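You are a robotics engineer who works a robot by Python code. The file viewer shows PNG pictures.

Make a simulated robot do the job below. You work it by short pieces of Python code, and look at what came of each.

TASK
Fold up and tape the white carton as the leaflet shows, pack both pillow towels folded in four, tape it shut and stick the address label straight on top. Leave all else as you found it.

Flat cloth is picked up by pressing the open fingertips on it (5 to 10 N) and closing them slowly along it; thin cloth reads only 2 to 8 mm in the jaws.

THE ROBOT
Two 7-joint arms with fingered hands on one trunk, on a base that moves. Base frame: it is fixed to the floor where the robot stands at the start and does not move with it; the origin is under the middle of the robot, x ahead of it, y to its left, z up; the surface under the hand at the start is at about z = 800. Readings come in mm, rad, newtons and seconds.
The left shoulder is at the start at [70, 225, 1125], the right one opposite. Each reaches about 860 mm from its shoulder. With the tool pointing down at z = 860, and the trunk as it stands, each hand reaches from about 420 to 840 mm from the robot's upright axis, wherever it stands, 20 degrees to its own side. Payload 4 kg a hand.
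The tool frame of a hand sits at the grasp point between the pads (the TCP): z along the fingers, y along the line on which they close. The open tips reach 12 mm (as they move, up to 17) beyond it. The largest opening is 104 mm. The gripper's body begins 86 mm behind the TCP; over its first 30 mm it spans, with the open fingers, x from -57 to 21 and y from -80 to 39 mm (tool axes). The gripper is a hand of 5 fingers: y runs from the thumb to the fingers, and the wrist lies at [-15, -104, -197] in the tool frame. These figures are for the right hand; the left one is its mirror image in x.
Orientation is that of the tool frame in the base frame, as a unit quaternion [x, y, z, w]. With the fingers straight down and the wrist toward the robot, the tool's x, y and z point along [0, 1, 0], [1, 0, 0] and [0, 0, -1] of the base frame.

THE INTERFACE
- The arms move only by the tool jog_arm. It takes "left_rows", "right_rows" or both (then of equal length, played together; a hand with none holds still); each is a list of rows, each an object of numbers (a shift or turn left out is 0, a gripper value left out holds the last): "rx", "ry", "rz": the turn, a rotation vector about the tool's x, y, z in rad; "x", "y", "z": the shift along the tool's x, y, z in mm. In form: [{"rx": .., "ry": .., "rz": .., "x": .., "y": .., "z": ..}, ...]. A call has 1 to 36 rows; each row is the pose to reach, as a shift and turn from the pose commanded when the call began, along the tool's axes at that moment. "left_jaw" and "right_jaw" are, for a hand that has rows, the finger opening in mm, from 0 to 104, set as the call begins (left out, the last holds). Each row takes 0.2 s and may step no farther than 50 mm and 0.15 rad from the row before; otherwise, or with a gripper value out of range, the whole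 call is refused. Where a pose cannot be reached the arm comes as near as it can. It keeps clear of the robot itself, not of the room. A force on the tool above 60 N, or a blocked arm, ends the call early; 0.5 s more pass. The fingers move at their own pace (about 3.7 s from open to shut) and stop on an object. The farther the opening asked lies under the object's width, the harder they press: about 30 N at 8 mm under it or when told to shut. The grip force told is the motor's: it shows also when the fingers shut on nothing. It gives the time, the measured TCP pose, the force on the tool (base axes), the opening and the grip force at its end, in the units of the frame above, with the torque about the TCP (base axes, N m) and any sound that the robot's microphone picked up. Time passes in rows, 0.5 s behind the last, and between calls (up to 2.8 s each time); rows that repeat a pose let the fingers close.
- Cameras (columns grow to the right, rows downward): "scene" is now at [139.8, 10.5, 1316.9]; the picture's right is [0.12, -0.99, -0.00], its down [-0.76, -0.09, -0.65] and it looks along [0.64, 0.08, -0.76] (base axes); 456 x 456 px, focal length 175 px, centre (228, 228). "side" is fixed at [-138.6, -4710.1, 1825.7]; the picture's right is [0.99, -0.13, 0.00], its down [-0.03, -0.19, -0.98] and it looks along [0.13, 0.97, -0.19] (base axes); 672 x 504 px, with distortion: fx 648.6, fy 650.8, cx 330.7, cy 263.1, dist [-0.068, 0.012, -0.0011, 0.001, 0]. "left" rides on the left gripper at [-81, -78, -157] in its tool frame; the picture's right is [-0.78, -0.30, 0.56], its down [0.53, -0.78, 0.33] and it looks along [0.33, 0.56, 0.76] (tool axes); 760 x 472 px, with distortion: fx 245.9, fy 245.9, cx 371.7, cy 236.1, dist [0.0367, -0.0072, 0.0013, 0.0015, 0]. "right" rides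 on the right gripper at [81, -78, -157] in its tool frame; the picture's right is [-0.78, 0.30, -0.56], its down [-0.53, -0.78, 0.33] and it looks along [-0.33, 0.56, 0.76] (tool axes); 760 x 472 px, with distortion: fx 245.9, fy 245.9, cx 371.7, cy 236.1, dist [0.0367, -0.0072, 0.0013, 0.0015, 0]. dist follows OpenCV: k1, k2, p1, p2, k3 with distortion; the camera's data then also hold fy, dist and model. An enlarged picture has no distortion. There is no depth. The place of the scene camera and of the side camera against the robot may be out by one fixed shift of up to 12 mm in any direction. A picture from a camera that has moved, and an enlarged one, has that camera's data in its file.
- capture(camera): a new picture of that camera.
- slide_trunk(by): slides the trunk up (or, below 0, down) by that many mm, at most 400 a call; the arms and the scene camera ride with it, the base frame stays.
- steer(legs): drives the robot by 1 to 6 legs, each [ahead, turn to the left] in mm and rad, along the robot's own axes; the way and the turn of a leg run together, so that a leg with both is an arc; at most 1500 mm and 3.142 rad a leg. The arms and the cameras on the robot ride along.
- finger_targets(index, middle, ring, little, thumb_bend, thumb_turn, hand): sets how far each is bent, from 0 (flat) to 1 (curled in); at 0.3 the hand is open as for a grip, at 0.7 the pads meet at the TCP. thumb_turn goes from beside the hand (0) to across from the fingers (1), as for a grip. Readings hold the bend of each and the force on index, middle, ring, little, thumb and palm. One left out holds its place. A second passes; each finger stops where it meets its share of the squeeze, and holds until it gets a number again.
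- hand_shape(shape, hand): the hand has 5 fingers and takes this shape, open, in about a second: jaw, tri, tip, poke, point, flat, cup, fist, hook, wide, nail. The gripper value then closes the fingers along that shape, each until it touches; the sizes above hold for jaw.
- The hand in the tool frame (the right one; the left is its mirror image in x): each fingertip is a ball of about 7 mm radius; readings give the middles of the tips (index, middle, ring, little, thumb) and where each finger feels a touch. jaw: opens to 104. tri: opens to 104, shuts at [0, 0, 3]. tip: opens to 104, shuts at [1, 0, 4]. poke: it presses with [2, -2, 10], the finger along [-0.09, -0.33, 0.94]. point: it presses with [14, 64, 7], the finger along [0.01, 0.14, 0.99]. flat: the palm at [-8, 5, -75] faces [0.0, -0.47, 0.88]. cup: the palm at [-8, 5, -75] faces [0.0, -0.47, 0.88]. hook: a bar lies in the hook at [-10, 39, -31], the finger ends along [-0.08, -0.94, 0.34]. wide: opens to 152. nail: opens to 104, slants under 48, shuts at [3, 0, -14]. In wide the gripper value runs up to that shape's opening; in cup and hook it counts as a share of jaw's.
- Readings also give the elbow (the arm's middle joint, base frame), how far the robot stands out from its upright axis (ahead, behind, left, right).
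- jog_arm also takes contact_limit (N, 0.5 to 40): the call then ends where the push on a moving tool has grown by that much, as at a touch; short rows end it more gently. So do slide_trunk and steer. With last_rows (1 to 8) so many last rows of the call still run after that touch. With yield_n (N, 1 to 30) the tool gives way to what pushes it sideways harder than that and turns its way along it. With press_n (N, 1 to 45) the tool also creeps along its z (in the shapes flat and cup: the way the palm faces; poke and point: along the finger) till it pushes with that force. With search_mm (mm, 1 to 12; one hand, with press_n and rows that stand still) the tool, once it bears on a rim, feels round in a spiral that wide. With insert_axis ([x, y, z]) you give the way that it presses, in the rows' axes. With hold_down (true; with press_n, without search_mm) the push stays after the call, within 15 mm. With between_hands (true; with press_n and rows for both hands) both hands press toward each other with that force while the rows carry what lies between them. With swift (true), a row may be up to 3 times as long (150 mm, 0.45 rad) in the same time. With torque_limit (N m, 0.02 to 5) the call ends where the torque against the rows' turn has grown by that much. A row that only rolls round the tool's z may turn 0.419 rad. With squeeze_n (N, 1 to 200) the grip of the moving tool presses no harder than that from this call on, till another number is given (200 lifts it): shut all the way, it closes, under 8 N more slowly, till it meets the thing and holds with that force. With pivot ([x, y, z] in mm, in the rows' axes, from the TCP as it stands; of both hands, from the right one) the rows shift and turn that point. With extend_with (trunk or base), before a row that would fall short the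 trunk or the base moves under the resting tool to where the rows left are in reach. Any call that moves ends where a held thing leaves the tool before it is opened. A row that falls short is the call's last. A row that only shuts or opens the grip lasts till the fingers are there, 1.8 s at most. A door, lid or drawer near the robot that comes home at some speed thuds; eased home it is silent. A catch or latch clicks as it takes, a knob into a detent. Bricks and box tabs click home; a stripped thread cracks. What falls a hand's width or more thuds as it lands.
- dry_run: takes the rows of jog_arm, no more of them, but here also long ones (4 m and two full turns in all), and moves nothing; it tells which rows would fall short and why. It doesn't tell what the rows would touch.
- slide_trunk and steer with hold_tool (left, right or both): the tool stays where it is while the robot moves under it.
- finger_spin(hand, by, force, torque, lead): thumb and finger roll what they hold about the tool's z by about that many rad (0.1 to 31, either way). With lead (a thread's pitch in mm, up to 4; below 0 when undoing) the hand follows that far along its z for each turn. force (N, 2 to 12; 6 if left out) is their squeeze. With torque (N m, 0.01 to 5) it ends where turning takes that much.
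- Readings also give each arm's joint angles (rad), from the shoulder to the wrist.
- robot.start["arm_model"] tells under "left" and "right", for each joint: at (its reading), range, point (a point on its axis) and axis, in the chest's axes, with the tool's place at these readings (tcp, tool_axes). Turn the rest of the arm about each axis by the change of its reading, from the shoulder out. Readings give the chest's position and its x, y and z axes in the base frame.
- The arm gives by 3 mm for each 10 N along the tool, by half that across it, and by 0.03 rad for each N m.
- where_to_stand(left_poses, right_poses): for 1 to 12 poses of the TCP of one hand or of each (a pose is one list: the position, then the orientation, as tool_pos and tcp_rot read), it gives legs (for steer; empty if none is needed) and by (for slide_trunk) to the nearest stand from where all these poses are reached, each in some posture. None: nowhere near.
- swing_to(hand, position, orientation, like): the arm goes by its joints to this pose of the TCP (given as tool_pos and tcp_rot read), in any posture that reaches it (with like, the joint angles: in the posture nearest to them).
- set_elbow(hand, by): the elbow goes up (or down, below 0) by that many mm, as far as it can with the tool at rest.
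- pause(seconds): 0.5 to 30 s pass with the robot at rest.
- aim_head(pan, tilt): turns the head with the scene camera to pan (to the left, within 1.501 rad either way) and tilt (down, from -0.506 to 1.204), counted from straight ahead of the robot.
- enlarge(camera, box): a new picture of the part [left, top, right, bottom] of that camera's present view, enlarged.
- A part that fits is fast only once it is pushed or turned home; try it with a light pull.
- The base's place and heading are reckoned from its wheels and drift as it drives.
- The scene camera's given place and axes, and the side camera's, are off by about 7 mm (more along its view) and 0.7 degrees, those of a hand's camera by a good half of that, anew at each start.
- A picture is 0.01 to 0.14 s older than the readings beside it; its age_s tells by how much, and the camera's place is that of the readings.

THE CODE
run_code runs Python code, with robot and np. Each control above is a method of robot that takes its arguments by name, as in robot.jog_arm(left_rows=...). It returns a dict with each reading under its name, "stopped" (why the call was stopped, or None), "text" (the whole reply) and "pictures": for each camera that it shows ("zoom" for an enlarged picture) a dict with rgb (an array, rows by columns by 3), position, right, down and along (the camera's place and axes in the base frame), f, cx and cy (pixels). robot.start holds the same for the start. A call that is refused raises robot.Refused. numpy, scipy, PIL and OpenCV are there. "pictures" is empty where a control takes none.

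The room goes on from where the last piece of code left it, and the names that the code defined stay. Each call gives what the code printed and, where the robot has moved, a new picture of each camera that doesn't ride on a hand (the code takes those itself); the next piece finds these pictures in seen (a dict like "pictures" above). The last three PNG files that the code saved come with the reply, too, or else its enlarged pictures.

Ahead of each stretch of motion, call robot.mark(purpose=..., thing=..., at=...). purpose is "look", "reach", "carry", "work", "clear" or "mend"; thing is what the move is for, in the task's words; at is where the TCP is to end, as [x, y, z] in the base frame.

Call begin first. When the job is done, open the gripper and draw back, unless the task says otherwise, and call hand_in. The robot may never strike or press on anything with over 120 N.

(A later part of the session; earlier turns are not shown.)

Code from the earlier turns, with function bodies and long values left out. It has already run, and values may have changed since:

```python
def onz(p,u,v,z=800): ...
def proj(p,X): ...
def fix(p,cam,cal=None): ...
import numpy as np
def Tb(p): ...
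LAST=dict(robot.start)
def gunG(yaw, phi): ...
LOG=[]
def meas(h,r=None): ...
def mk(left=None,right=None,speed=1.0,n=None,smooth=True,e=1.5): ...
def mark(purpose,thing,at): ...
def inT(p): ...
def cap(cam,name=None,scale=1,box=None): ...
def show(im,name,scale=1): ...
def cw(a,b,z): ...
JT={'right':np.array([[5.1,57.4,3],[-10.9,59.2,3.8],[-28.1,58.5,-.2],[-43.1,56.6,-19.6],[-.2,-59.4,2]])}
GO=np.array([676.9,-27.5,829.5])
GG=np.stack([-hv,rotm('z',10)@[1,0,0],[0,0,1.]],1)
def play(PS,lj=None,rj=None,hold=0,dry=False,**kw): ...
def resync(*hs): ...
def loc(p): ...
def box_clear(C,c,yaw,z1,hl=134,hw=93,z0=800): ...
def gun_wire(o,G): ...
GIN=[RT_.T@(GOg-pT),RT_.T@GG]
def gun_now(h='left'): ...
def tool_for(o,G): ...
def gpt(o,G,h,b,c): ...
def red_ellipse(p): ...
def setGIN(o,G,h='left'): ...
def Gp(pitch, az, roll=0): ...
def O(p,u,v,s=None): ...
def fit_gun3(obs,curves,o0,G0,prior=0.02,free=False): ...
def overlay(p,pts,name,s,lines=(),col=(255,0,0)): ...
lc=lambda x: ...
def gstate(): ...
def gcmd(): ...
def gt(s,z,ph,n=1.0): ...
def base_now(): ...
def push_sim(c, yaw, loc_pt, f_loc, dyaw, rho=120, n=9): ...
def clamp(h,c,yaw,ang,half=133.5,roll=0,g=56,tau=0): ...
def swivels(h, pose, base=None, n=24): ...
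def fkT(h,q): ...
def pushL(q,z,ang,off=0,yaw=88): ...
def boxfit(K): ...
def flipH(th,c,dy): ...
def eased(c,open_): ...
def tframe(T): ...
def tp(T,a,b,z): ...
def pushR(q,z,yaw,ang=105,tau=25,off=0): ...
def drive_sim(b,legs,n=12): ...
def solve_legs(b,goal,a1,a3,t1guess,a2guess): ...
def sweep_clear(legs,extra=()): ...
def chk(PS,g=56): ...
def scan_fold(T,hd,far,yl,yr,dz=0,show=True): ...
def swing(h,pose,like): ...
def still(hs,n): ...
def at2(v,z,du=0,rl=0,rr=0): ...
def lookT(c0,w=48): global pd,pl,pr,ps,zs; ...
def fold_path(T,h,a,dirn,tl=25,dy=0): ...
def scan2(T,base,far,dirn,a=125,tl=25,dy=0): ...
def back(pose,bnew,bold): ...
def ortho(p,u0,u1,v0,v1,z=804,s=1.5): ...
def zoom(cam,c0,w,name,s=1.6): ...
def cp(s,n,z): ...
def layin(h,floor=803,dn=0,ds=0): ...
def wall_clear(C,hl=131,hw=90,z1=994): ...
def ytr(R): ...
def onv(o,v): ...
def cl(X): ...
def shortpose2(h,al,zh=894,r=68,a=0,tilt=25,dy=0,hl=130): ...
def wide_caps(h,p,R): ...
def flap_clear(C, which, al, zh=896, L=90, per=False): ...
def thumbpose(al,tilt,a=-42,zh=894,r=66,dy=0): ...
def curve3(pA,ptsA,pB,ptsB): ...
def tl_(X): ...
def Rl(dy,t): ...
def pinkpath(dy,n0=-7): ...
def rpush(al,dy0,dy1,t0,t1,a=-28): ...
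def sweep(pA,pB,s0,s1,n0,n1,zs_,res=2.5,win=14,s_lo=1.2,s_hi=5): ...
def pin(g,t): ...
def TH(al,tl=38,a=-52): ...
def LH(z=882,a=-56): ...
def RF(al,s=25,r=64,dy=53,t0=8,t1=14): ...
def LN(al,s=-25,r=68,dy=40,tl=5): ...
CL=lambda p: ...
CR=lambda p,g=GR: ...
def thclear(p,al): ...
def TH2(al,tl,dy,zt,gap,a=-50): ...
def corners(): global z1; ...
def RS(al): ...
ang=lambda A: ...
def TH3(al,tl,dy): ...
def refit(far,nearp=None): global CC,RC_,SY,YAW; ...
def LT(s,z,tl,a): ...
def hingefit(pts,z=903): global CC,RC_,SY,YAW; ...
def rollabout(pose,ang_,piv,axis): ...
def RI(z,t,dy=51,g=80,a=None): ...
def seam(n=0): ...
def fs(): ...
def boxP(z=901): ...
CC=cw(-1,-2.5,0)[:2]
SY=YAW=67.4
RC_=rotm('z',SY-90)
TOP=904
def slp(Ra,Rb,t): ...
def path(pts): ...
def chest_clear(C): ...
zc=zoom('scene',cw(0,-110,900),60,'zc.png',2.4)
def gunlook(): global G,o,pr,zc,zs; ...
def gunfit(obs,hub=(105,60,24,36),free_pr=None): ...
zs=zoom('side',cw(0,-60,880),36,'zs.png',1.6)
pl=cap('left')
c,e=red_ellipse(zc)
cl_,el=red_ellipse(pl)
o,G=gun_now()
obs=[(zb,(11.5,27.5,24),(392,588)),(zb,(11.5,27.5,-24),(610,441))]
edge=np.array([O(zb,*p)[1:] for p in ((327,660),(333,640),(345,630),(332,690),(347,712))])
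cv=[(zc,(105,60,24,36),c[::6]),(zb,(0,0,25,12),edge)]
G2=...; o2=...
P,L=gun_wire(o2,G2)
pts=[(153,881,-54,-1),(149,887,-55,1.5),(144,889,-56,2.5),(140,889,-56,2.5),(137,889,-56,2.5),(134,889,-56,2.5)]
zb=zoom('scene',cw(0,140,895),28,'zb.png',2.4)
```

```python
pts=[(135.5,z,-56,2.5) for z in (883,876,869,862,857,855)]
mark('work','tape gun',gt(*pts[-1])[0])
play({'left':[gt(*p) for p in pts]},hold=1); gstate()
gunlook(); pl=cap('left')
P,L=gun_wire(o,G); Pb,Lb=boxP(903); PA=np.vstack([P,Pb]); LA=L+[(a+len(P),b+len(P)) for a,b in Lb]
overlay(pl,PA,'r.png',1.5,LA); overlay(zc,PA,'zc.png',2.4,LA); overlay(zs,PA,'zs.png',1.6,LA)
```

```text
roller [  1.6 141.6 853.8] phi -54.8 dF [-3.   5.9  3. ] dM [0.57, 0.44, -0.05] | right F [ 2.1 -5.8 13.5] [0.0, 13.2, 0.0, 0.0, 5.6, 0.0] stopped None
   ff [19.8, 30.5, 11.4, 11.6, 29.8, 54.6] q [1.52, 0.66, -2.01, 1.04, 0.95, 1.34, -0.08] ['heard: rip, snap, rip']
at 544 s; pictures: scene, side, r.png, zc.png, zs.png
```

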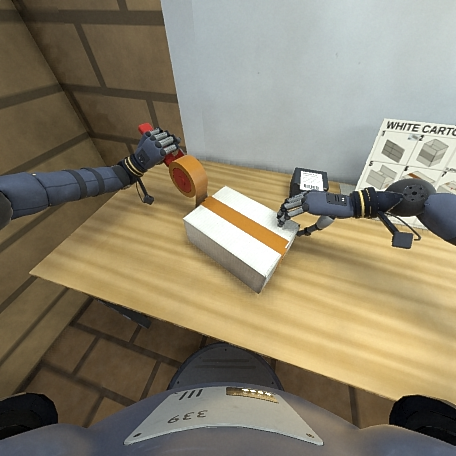

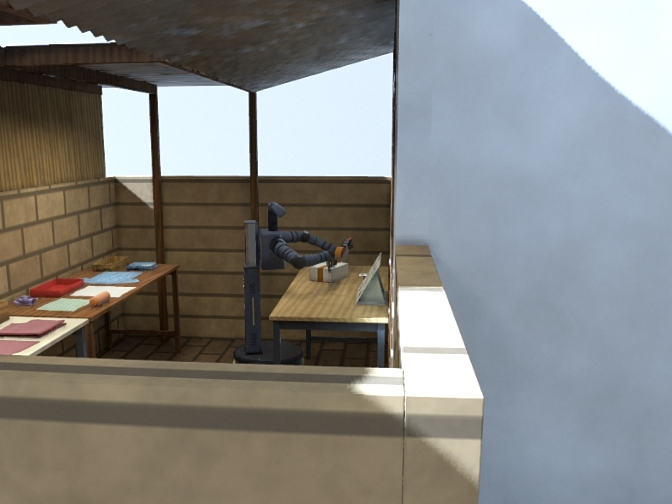

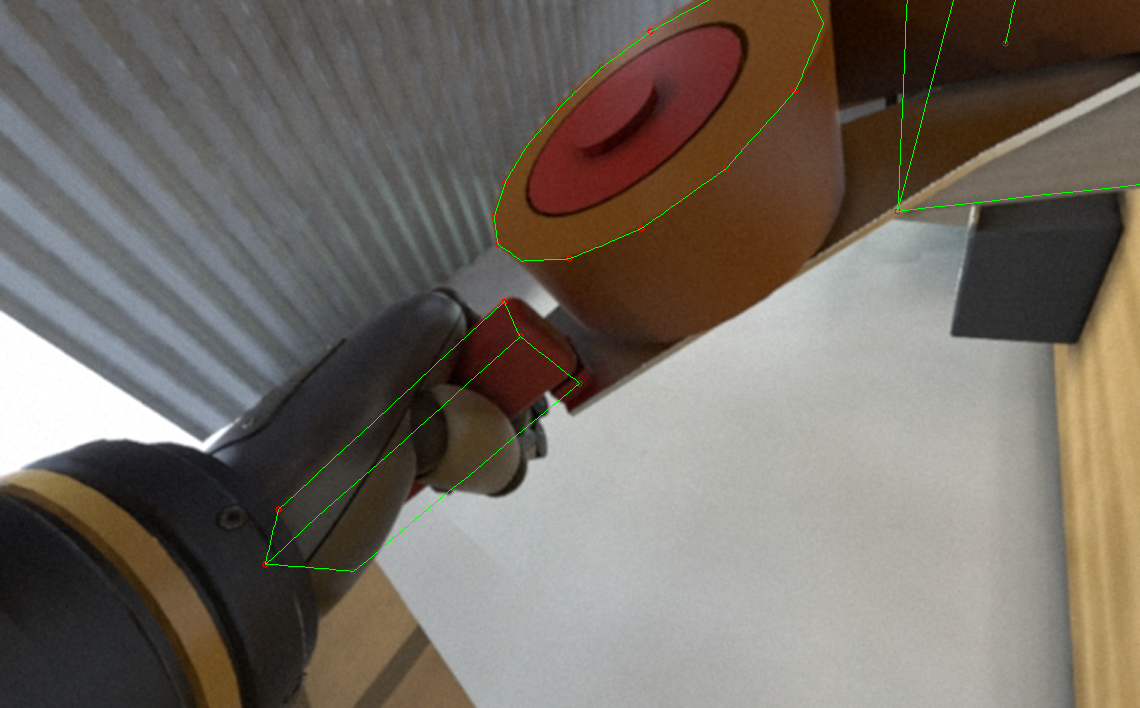

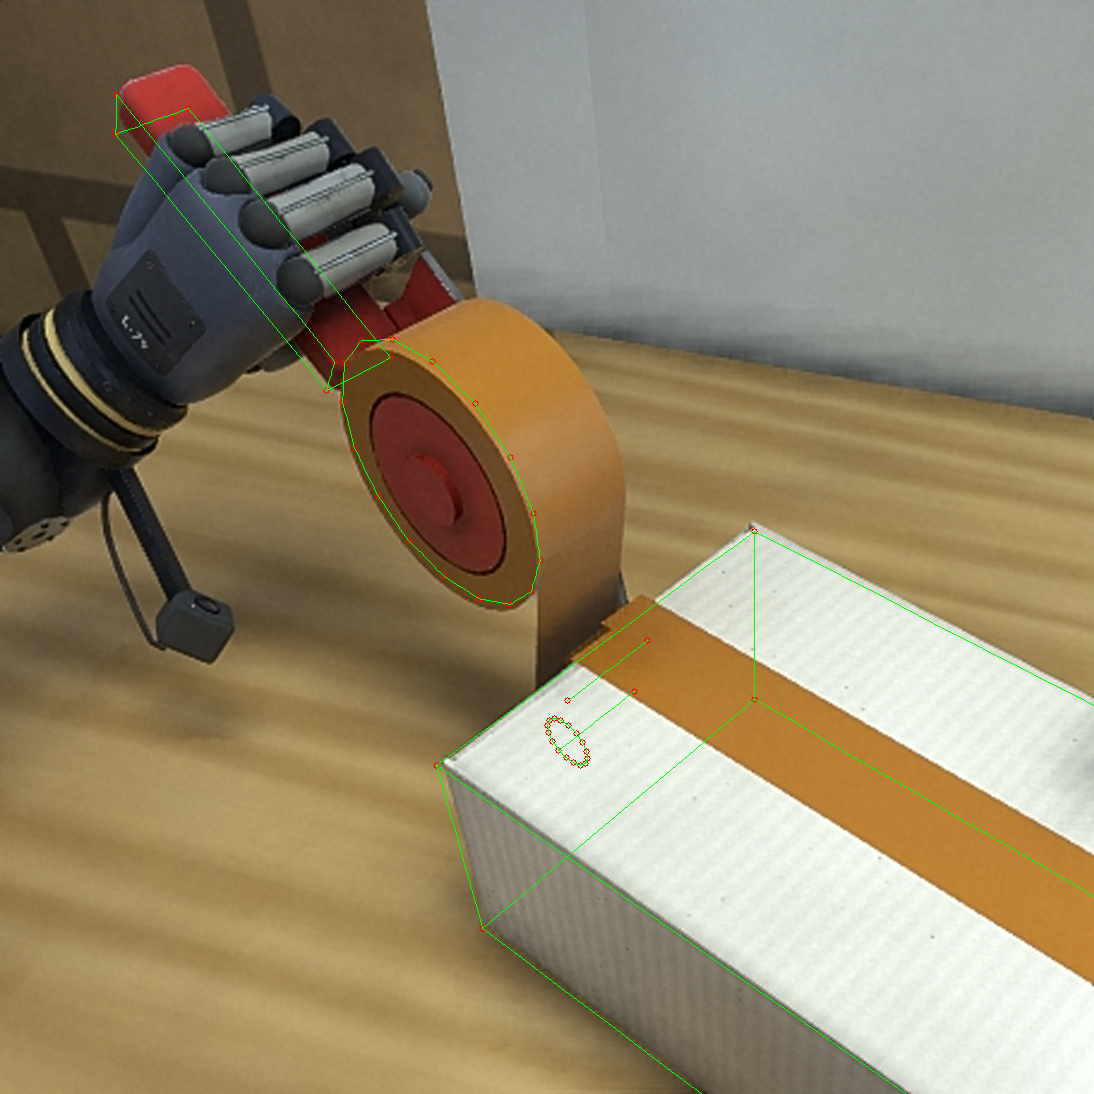

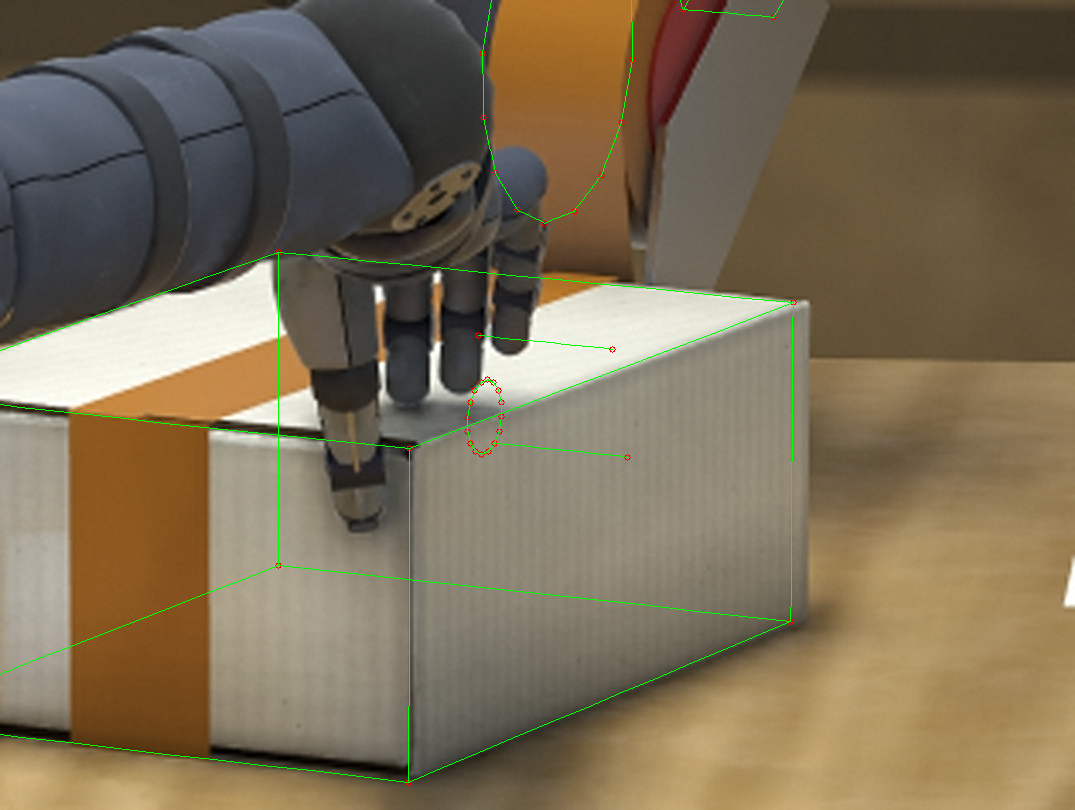

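```python
pts=[(135.5,855,-53,2.5),(135,855,-49.5,2.5),(134.5,855,-46.5,2.5),(133.5,855,-44,2.5)]
mark('work','tape gun',gt(*pts[-1])[0])
play({'left':[gt(*p) for p in pts]},hold=1); gstate()
gunlook()
P,L=gun_wire(o,G); overlay(zc,P,'zc.png',2.4,L); overlay(zs,P,'zs.png',1.6,L)
```

```text
roller [  2.2 138.8 853.8] phi -43.1 dF [-0.5  5.3  0.6] dM [0.71, 0.19, -0.26] | right F [ 2.  -5.3 13.1] [0.0, 13.0, 0.1, 0.0, 5.9, 0.0] stopped None
   ff [20.1, 30.5, 11.2, 11.4, 30.9, 53.9] q [1.66, 0.7, -2.08, 1.22, 0.86, 1.21, -0.21] ['heard: snap']
at 545 s; pictures: scene, side, r.png, zc.png, zs.png
```

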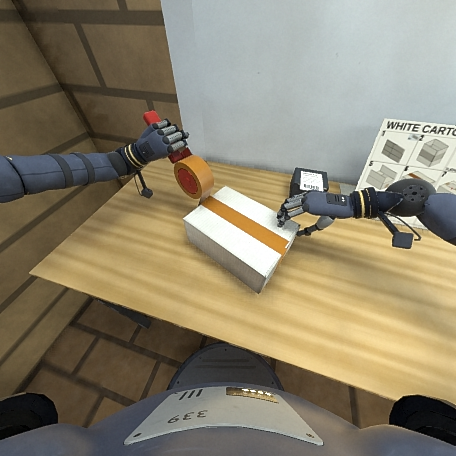

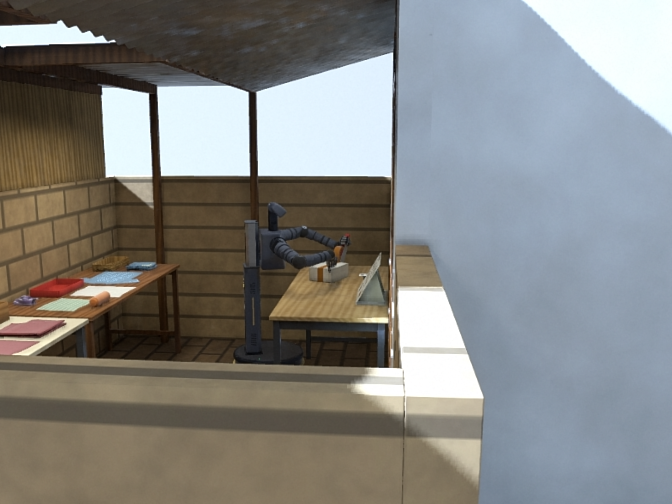

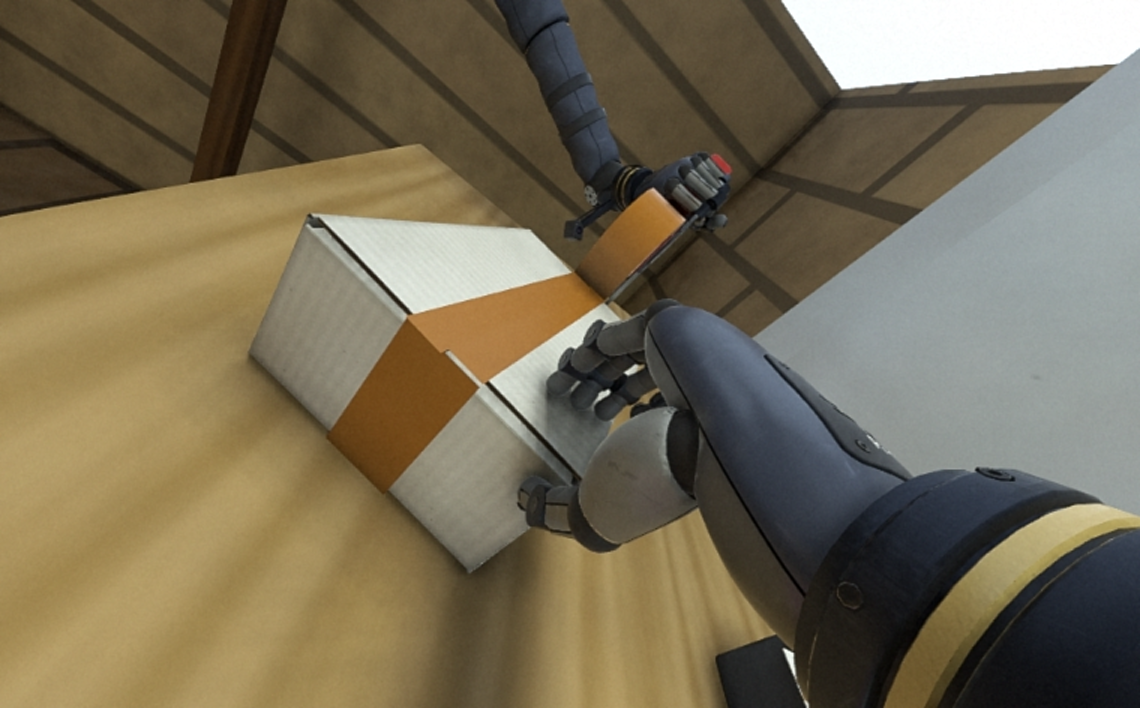

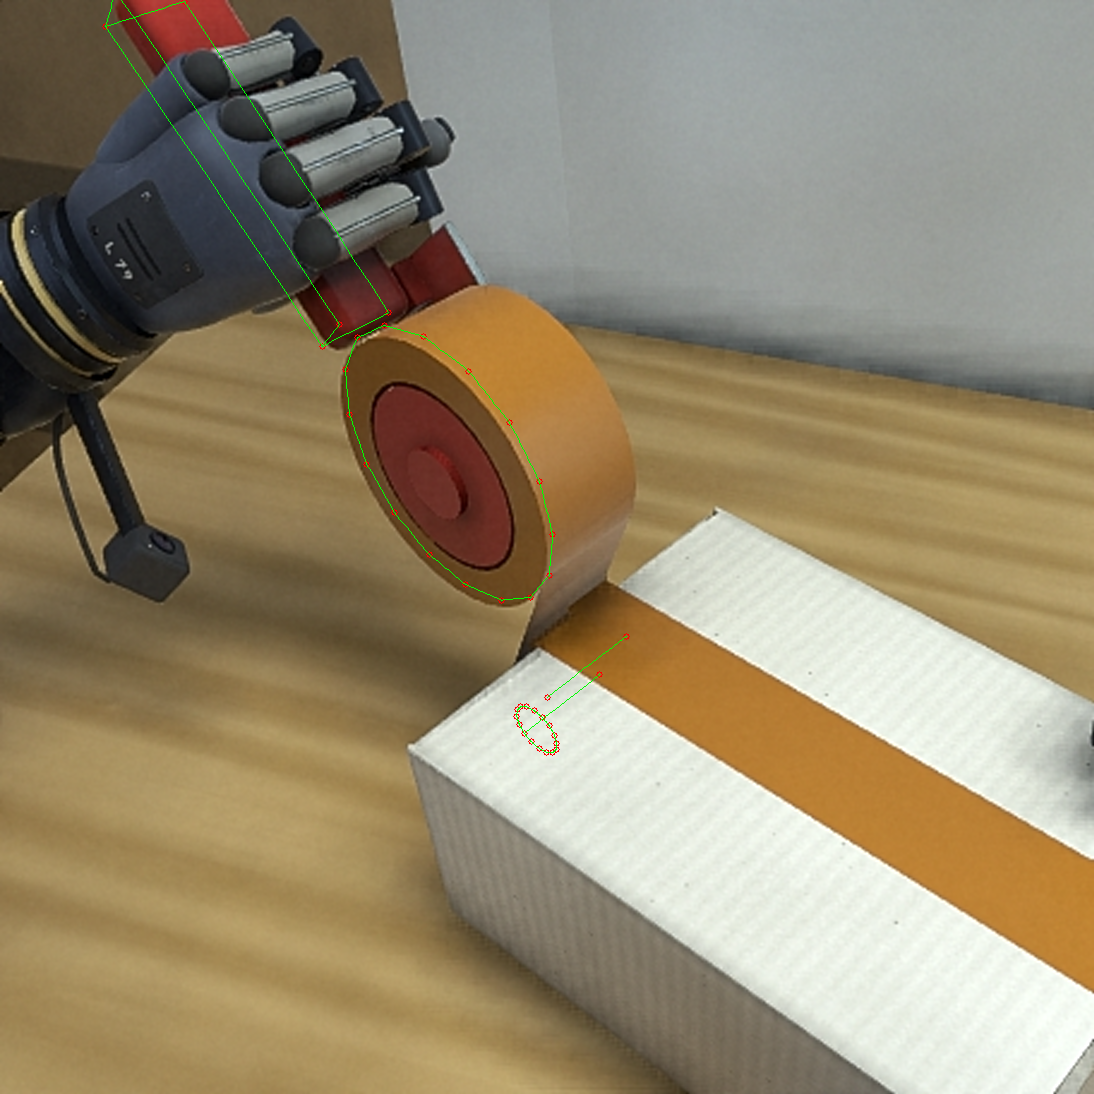

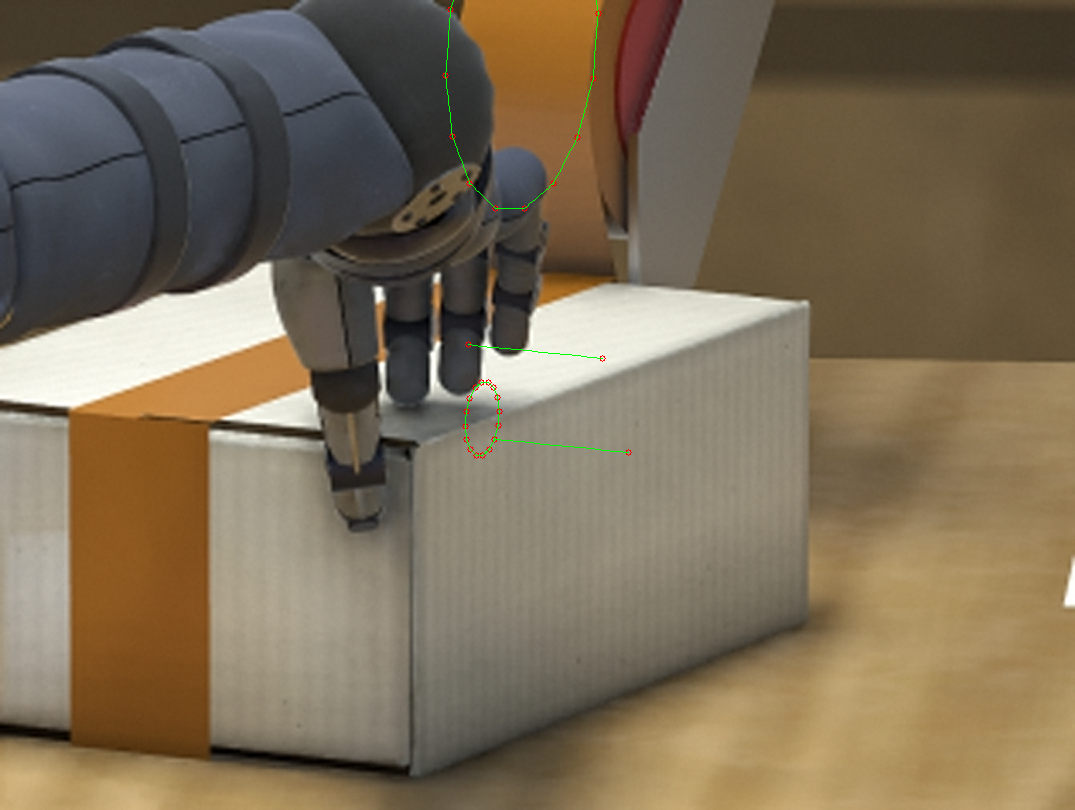

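```python
pl=cap('left'); pm,Rm=meas('left')
camT={k:(Rm.T@(pl[k]-pm) if k=='position' else Rm.T@pl[k]) for k in ('position','right','down','along')}
def vcam(pose,base=pl,T=None):
    T=T or camT; q=dict(base); p,R=pose
    for k in T: q[k]=R@T[k]+(p if k=='position' else 0)
    return q
Gh=Gp(14,96,0)
Gs=gunG(SY,-44)[0]
for (a,s,z,t) in ((2,190,880,0),(10,200,930,0),(20,200,960,0.1),(40,190,950,0.2),(60,180,960,0.3),(90,160,960,0.4),(120,130,950,0.55),(20,230,900,0.2),(40,220,900,0.4)):
    x=tool_for(cw(a,s,z),slp(Gs,Gh,t)); q=vcam(x)
    print((a,s,z,t),loc(q['position']).round(),(proj(q,[cw(3,133,904),cw(3,133,850),cw(3,133,805)])*1.5).round().tolist())
print(loc(GO))
```

```text
(2, 190, 880, 0) [-79. 337. 937.] [[1002.0, -133.0], [1222.0, -200.0], [-3970.0, 3603.0]]
(10, 200, 930, 0) [-71. 347. 987.] [[1186.0, -233.0], [-9995.0, 8483.0], [-4381555.0, 2914089.0]]
(20, 200, 960, 0.1) [ -71.  341. 1017.] [[-4894.0, 4968.0], [-4359036.0, 2879423.0], [48693944.0, -27026528.0]]
(40, 190, 950, 0.2) [ -60.  325. 1008.] [[-81841.0, 71506.0], [-67544791135172.0, 42496166616720.0], [1053875.0, -525225.0]]
(60, 180, 960, 0.3) [ -48.  307. 1021.] [[6053722599493.0, -4388811273618.0], [591763.0, -293649.0], [53469.0, -19245.0]]
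(90, 160, 960, 0.4) [ -25.  279. 1025.] [[35064.0, -18646.0], [11348.0, -3220.0], [6519.0, -909.0]]
(120, 130, 950, 0.55) [  -1.  236. 1024.] [[2127.0, 6.0], [9388.0, -102.0], [23062.0, 1247.0]]
(20, 230, 900, 0.2) [-80. 365. 958.] [[951.0, -139.0], [-7828.0, 8155.0], [-435401.0, 320714.0]]
(40, 220, 900, 0.4) [-75. 339. 965.] [[-91597.0, 109171.0], [-6620003.0, 5188293.0], [-256387702360.0, 148181537140.0]]
[265.5  -4.  829.5]
at 545 s; pictures: none, as the robot has not moved
```

```python
best=[]
for a in (-40,-60,-80,-100,-120):
  for s in (165,185,210):
    for z in (860,885,910):
      for dy in (0,-10,-20,-30):
        for ph in (-56,-44,-30):
          x=tool_for(cw(a,s,z),gunG(SY+dy,ph)[0]); q=vcam(x)
          X=np.array([cw(aa,133,zz) for aa in (-15,25) for zz in (900,835)]); D=X-q['position']; 
          if (D@q['along']/np.linalg.norm(D,axis=1)).min()<0.45: continue
          uv=proj(q,X)*1.5; mg=np.minimum(np.minimum(uv[:,1]-(405-0.61*(uv[:,0]-575)),1135-uv[:,0]),700-uv[:,1]).min()
          cost=np.linalg.norm(x[0]-pm)+np.linalg.norm(cw(a,s,z)-cw(2,140,854))*.5
          if mg>10: best.append((round(cost),a,s,z,dy,ph,round(mg),round(box_clear(lc(x),CC,SY,TOP))))
best.sort(); print(best[:12])
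```

```text
[(179, -120, 210, 860, -20, -30, 37, 56), (181, -120, 185, 860, -10, -30, 24, 35), (188, -120, 165, 860, 0, -30, 15, 19)]
at 545 s; pictures: none, as the robot has not moved
```

```python
W=[gt(152,855,-44,2.5),tool_for(cw(-25,180,858),gunG(SY-2,-40)[0]),tool_for(cw(-122,190,862),gunG(SY-12,-30)[0])]
PS=mk(W,speed=0.6)
print([round(box_clear(lc(x),CC,SY,TOP,133,93)) for x in PS['left']])
if chk(PS,30):
    mark('look','white carton',W[-1][0])
    play(PS); resync('left') if not LAST['stopped'] else None; gstate()
pl=cap('left','l.png',1.5)
zl=zoom('left',cw(3,133,860),90,'zl.png',1.5)
```

```text
[-4, 20, 35, 38, 40, 40, 40, 40]
left err 0.0 m 0.64 low (78, 0, 2) [1.44, 1.0, -1.5, 1.38, 0.19, 1.31, 0.13]
dry 8 rows: every row is in reach
roller [-121.2  188.8  861.8] phi -29.9 dF [-0.1 -0.8 -2.9] dM [-0.28, -0.32, -0.14] | right F [ 2.8 -2.2 12.2] [0.1, 11.3, 0.0, 0.0, 5.2, 0.1] stopped None
   ff [20.6, 30.6, 11.4, 11.6, 26.5, 59.0] q [1.82, 0.94, -2.11, 1.38, 0.53, 1.4, -0.1] []
at 548 s; pictures: scene, side, l.png, zl.png
```

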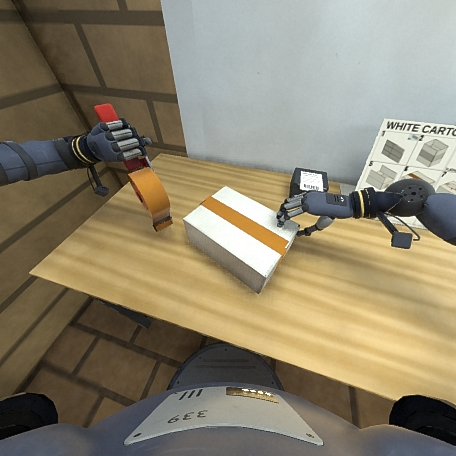

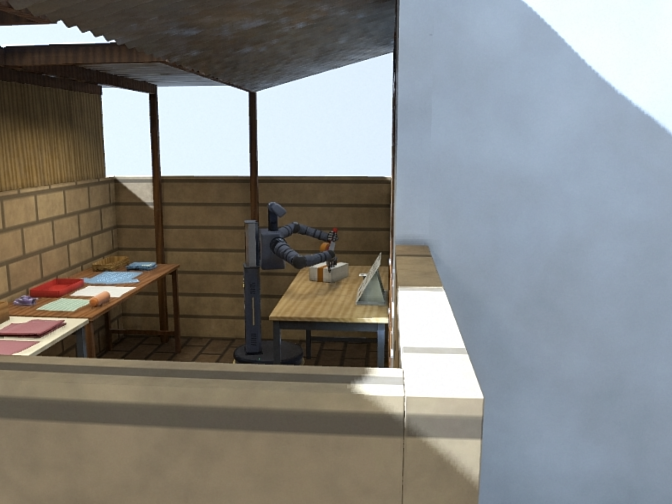

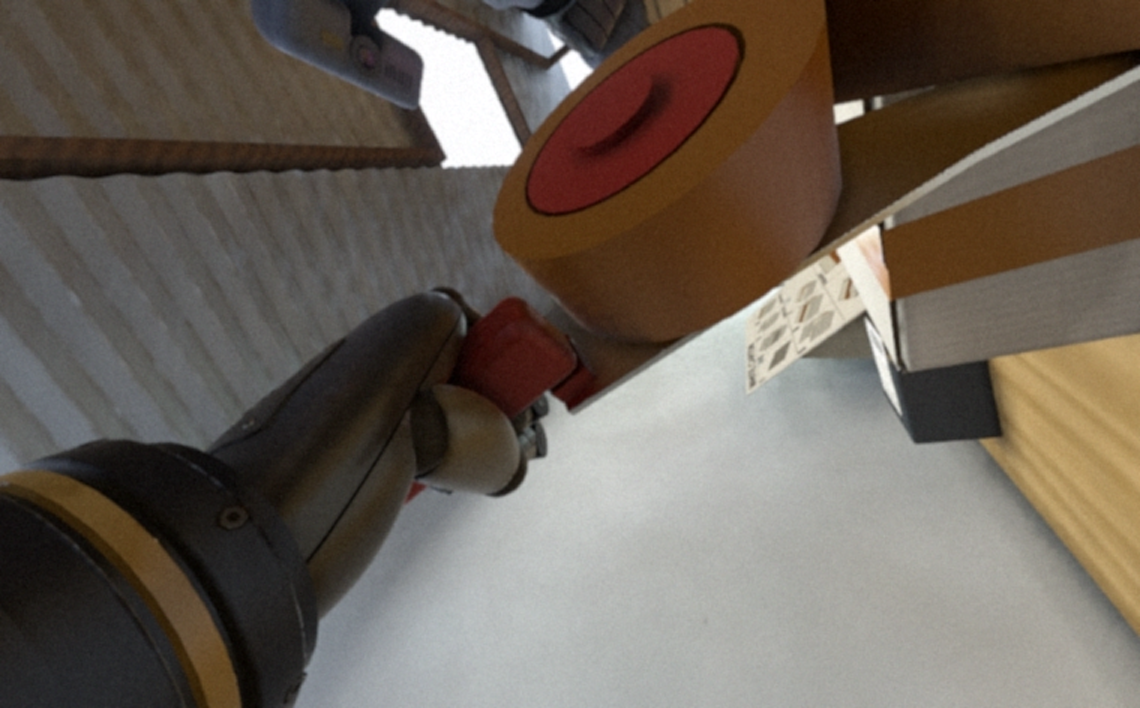

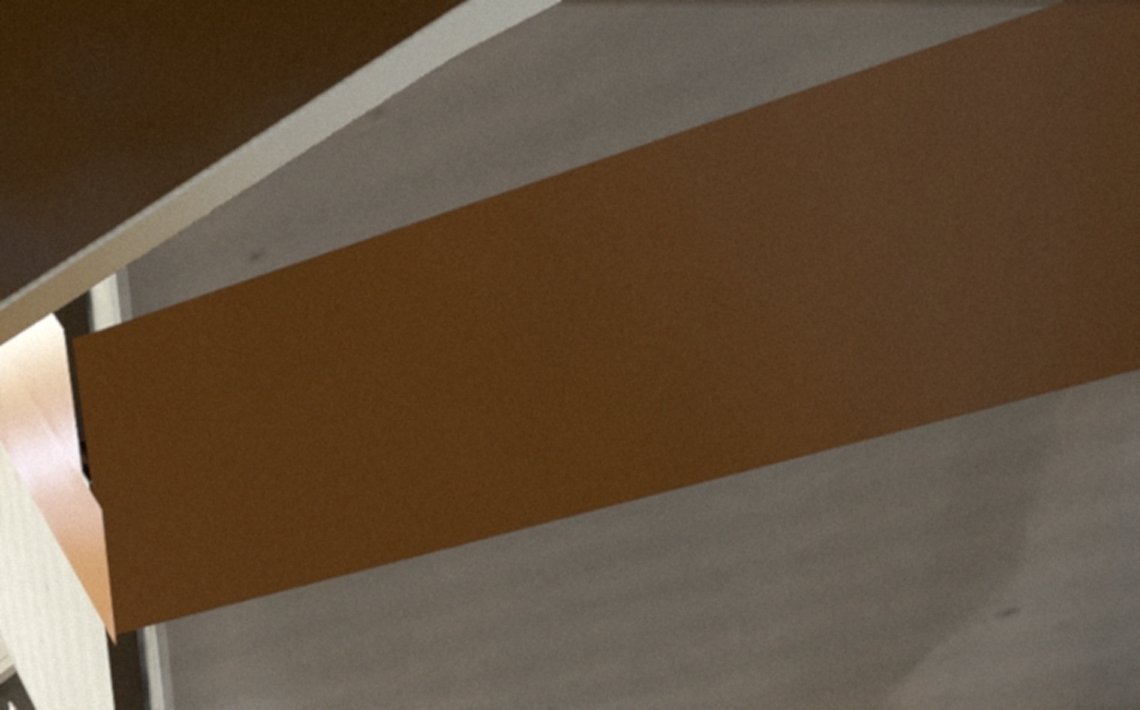

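```python
o,G=gun_now()
zc=zoom('scene',gpt(o,G,110,40,0),75,None,2.4); zs=zoom('side',gpt(o,G,120,40,0),34,None,1.6)
P,L=gun_wire(o,G); overlay(zc,P,'zc.png',2.4,L); overlay(zs,P,'zs.png',1.6,L)
zd=zoom('scene',np.array([720,-118,860.]),26,'zd.png',2.4)
```

```text
at 548 s; pictures: zc.png, zs.png, zd.png
```

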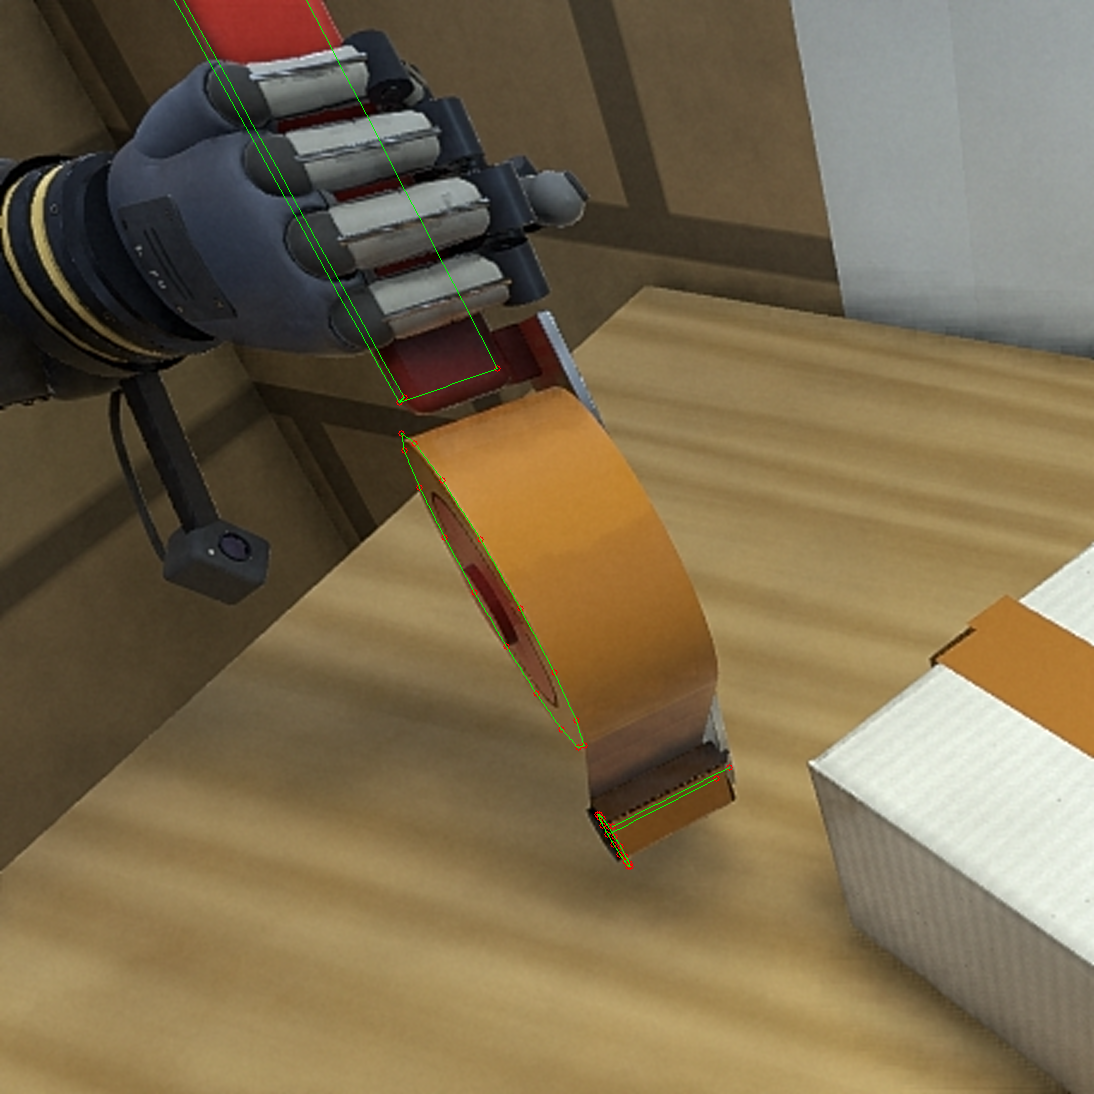

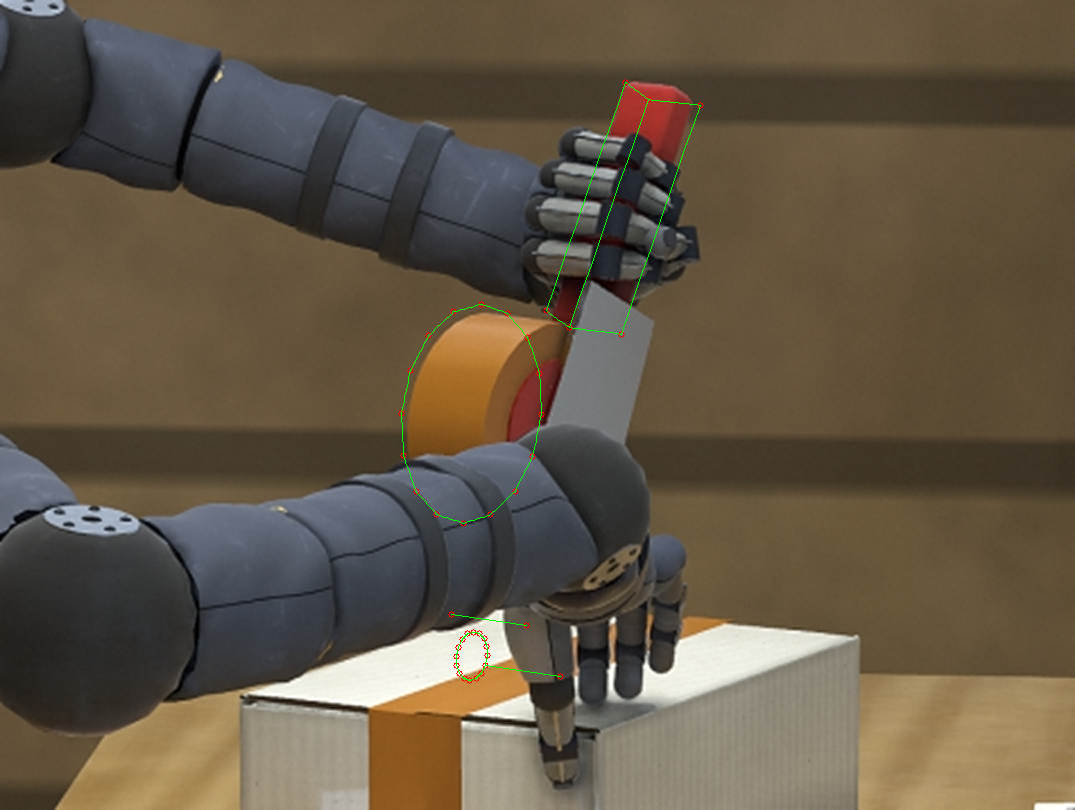

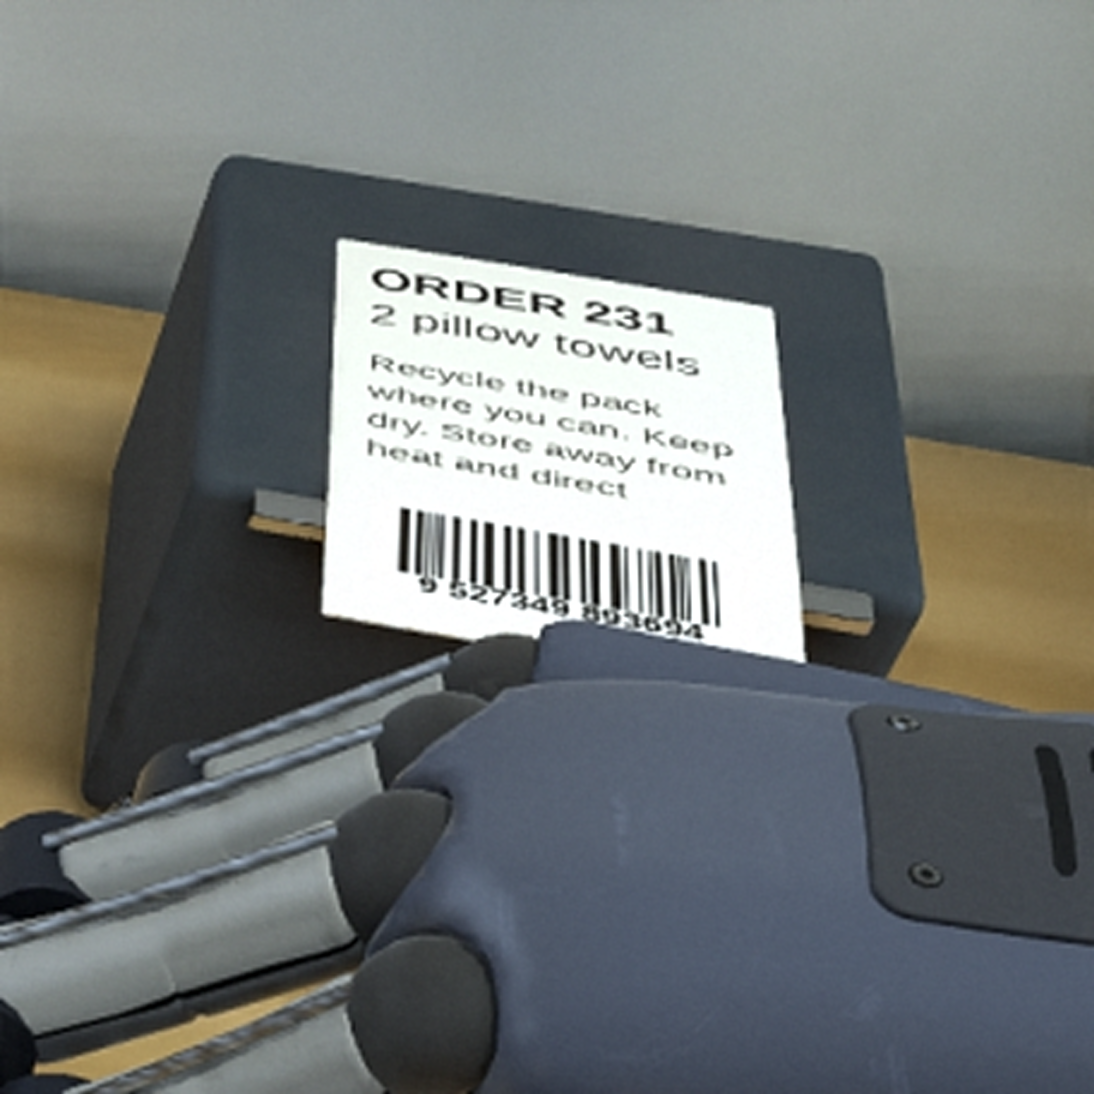

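```python
for nm,p in (('FL',(339,238)),('FR',(772,308)),('NL',(322,612)),('Redge',(804,660)),('lipL',(252,514)),('lipR',(873,620)),('boxFL',(225,155)),('boxFR',(880,260))):
    print(nm,onz(*O(zd,*p),876).round(1))
print('box foot NL',onz(*O(zd,88,800),800).round(1))
p0=robot.start['pictures']['scene']; show(p0['rgb'],'s0.png',2.4)
q0=inT(fix(p0,'scene')); q0['raw']=p0; q0['cam']='scene'
P,L=gun_wire(np.array(GO),GG); overlay(q0,np.vstack([P,[[668,-80,876],[668,-156,876]]]),'s0.png',2.4,L)
print(GIN[0],np.round(GIN[1],3).tolist())
for pitch,az,roll in ((14,100,0),(14,96,-6),(14,96,6),(17,96,0)):
    Gh=Gp(pitch,az,roll); x=tool_for(np.array([684,-22,830.]),Gh); print(pitch,az,roll,x[0].round(),np.round(ytr(x[1])),'plate',[gpt(np.array([684,-22,830.]),Gh,h,b,-30)[2].round(1) for h,b in ((-5,0),(60,0),(105,100))])
```

```text
FL [783.9 -75.7 876. ]
FR [ 784.1 -151.3  876. ]
NL [668.6 -75.9 876. ]
Redge [ 679.1 -151.6  876. ]
lipL [692.6 -63.8 876. ]
lipR [ 693.6 -163.1  876. ]
boxFL [806.5 -54.3 876. ]
boxFR [ 806.4 -171.   876. ]
box foot NL [707.  -56.4 800. ]
[-209.3   -1.2  -60.8] [[-0.983, 0.183, -0.021], [0.177, 0.97, 0.166], [0.051, 0.159, -0.986]]
14 100 0 [696. 195. 817.] [-2.  7. 13.] plate [np.float64(799.7), np.float64(815.4), np.float64(826.3)]
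14 96 -6 [704. 194. 812.] [-5.  1. 11.] plate [np.float64(799.8), np.float64(815.6), np.float64(816.3)]
14 96 6 [717. 193. 822.] [-8. 12. 14.] plate [np.float64(799.8), np.float64(815.6), np.float64(836.6)]
17 96 0 [711. 194. 828.] [-7.  6. 16.] plate [np.float64(799.8), np.float64(818.9), np.float64(832.0)]
at 548 s; pictures: s0.png
```

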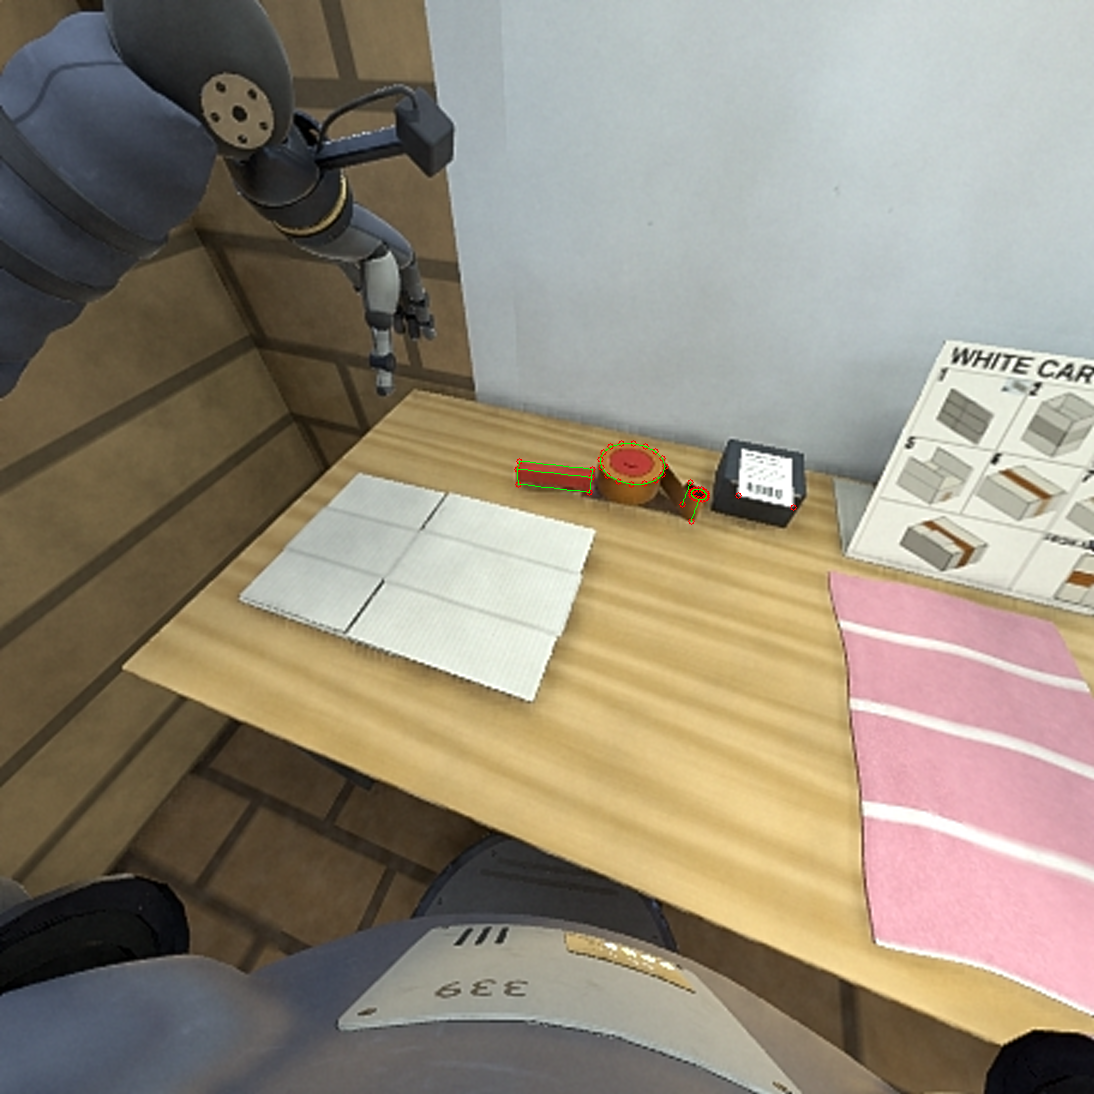

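```python
seenS={}
for i,r in enumerate(LOG):
    for h in ('left','right'):
        k=(h,r.get(h+'_shape'))
        g=r.get(h+'_finger_gap')
        if g is not None and (k not in seenS or g<seenS[k][0]): seenS[k]=(g,i,r[h+'_fingertips'],r[h+'_bend'],r[h+'_finger forces'])
for k,v in seenS.items(): print(k,v)
print(JT if 'JT' in globals() else None)
zf=zoom('scene',np.array([740,-480,930.]),62,'zf.png',2.4)
```

```text
('left', 'jaw') (0.0, 112, [[-6.3, 3.2, 4.1], [13.2, 1.8, 2.8], [28.4, 0.6, 0.7], [41.9, 1.6, -12.3], [0.8, -9.7, 3.2]], [0.69, 0.71, 0.72, 0.72, 0.69, 1.0], [0.0, 0.0, 0.0, 0.0, 0.1, 0.1])
('right', 'jaw') (0.0, 100, [[5.7, -1.8, 2.9], [-12.2, -3.5, 1.5], [-27.5, 0.7, 0.9], [-43.2, 1.1, -11.5], [-0.7, -16.0, 1.6]], [0.71, 0.73, 0.72, 0.72, 0.62, 1.0], [0.0, 0.0, 0.0, 0.1, 0.1, 0.0])
('left', 'flat') (0.0, 1, [[-11.2, 92.8, -20.7], [10.8, 101.1, -13.8], [31.4, 93.3, -20.2], [54.6, 73.2, -32.8], [-48.4, 51.1, -43.9]], [0.01, 0.04, 0.04, 0.03, 0.34, 0.19], [0.0, 0.0, 0.1, 0.0, 0.0, 0.0])
('left', 'wide') (95.2, 39, [[-5.9, 56.9, 3.0], [10.7, 59.0, 3.6], [28.4, 59.3, 0.1], [42.0, 57.3, -20.1], [-0.3, -60.5, 2.2]], [0.31, 0.3, 0.3, 0.32, 0.36, 0.97], [0.0, 0.0, 0.0, 0.0, 5.3, 0.1])
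('left', 'fingers') (0.0, 151, [[-6.1, 2.0, -2.5], [10.8, -17.2, -44.1], [22.9, -21.3, -45.2], [33.6, -19.1, -32.5], [-2.2, -4.7, -0.9]], [0.74, 0.93, 0.91, 0.84, 0.67, 1.0], [0.0, 2.9, 1.0, 0.0, 2.1, 2.8])
{'right': array([[  5.1,  57.4,   3. ],
       [-10.9,  59.2,   3.8],
       [-28.1,  58.5,  -0.2],
       [-43.1,  56.6, -19.6],
       [ -0.2, -59.4,   2. ]]), 'left': array([[ -5.1,  57.4,   3. ],
       [ 10.9,  59.2,   3.8],
       [ 28.1,  58.5,  -0.2],
       [ 43.1,  56.6, -19.6],
       [  0.2, -59.4,   2. ]])}
at 548 s; pictures: zf.png
```

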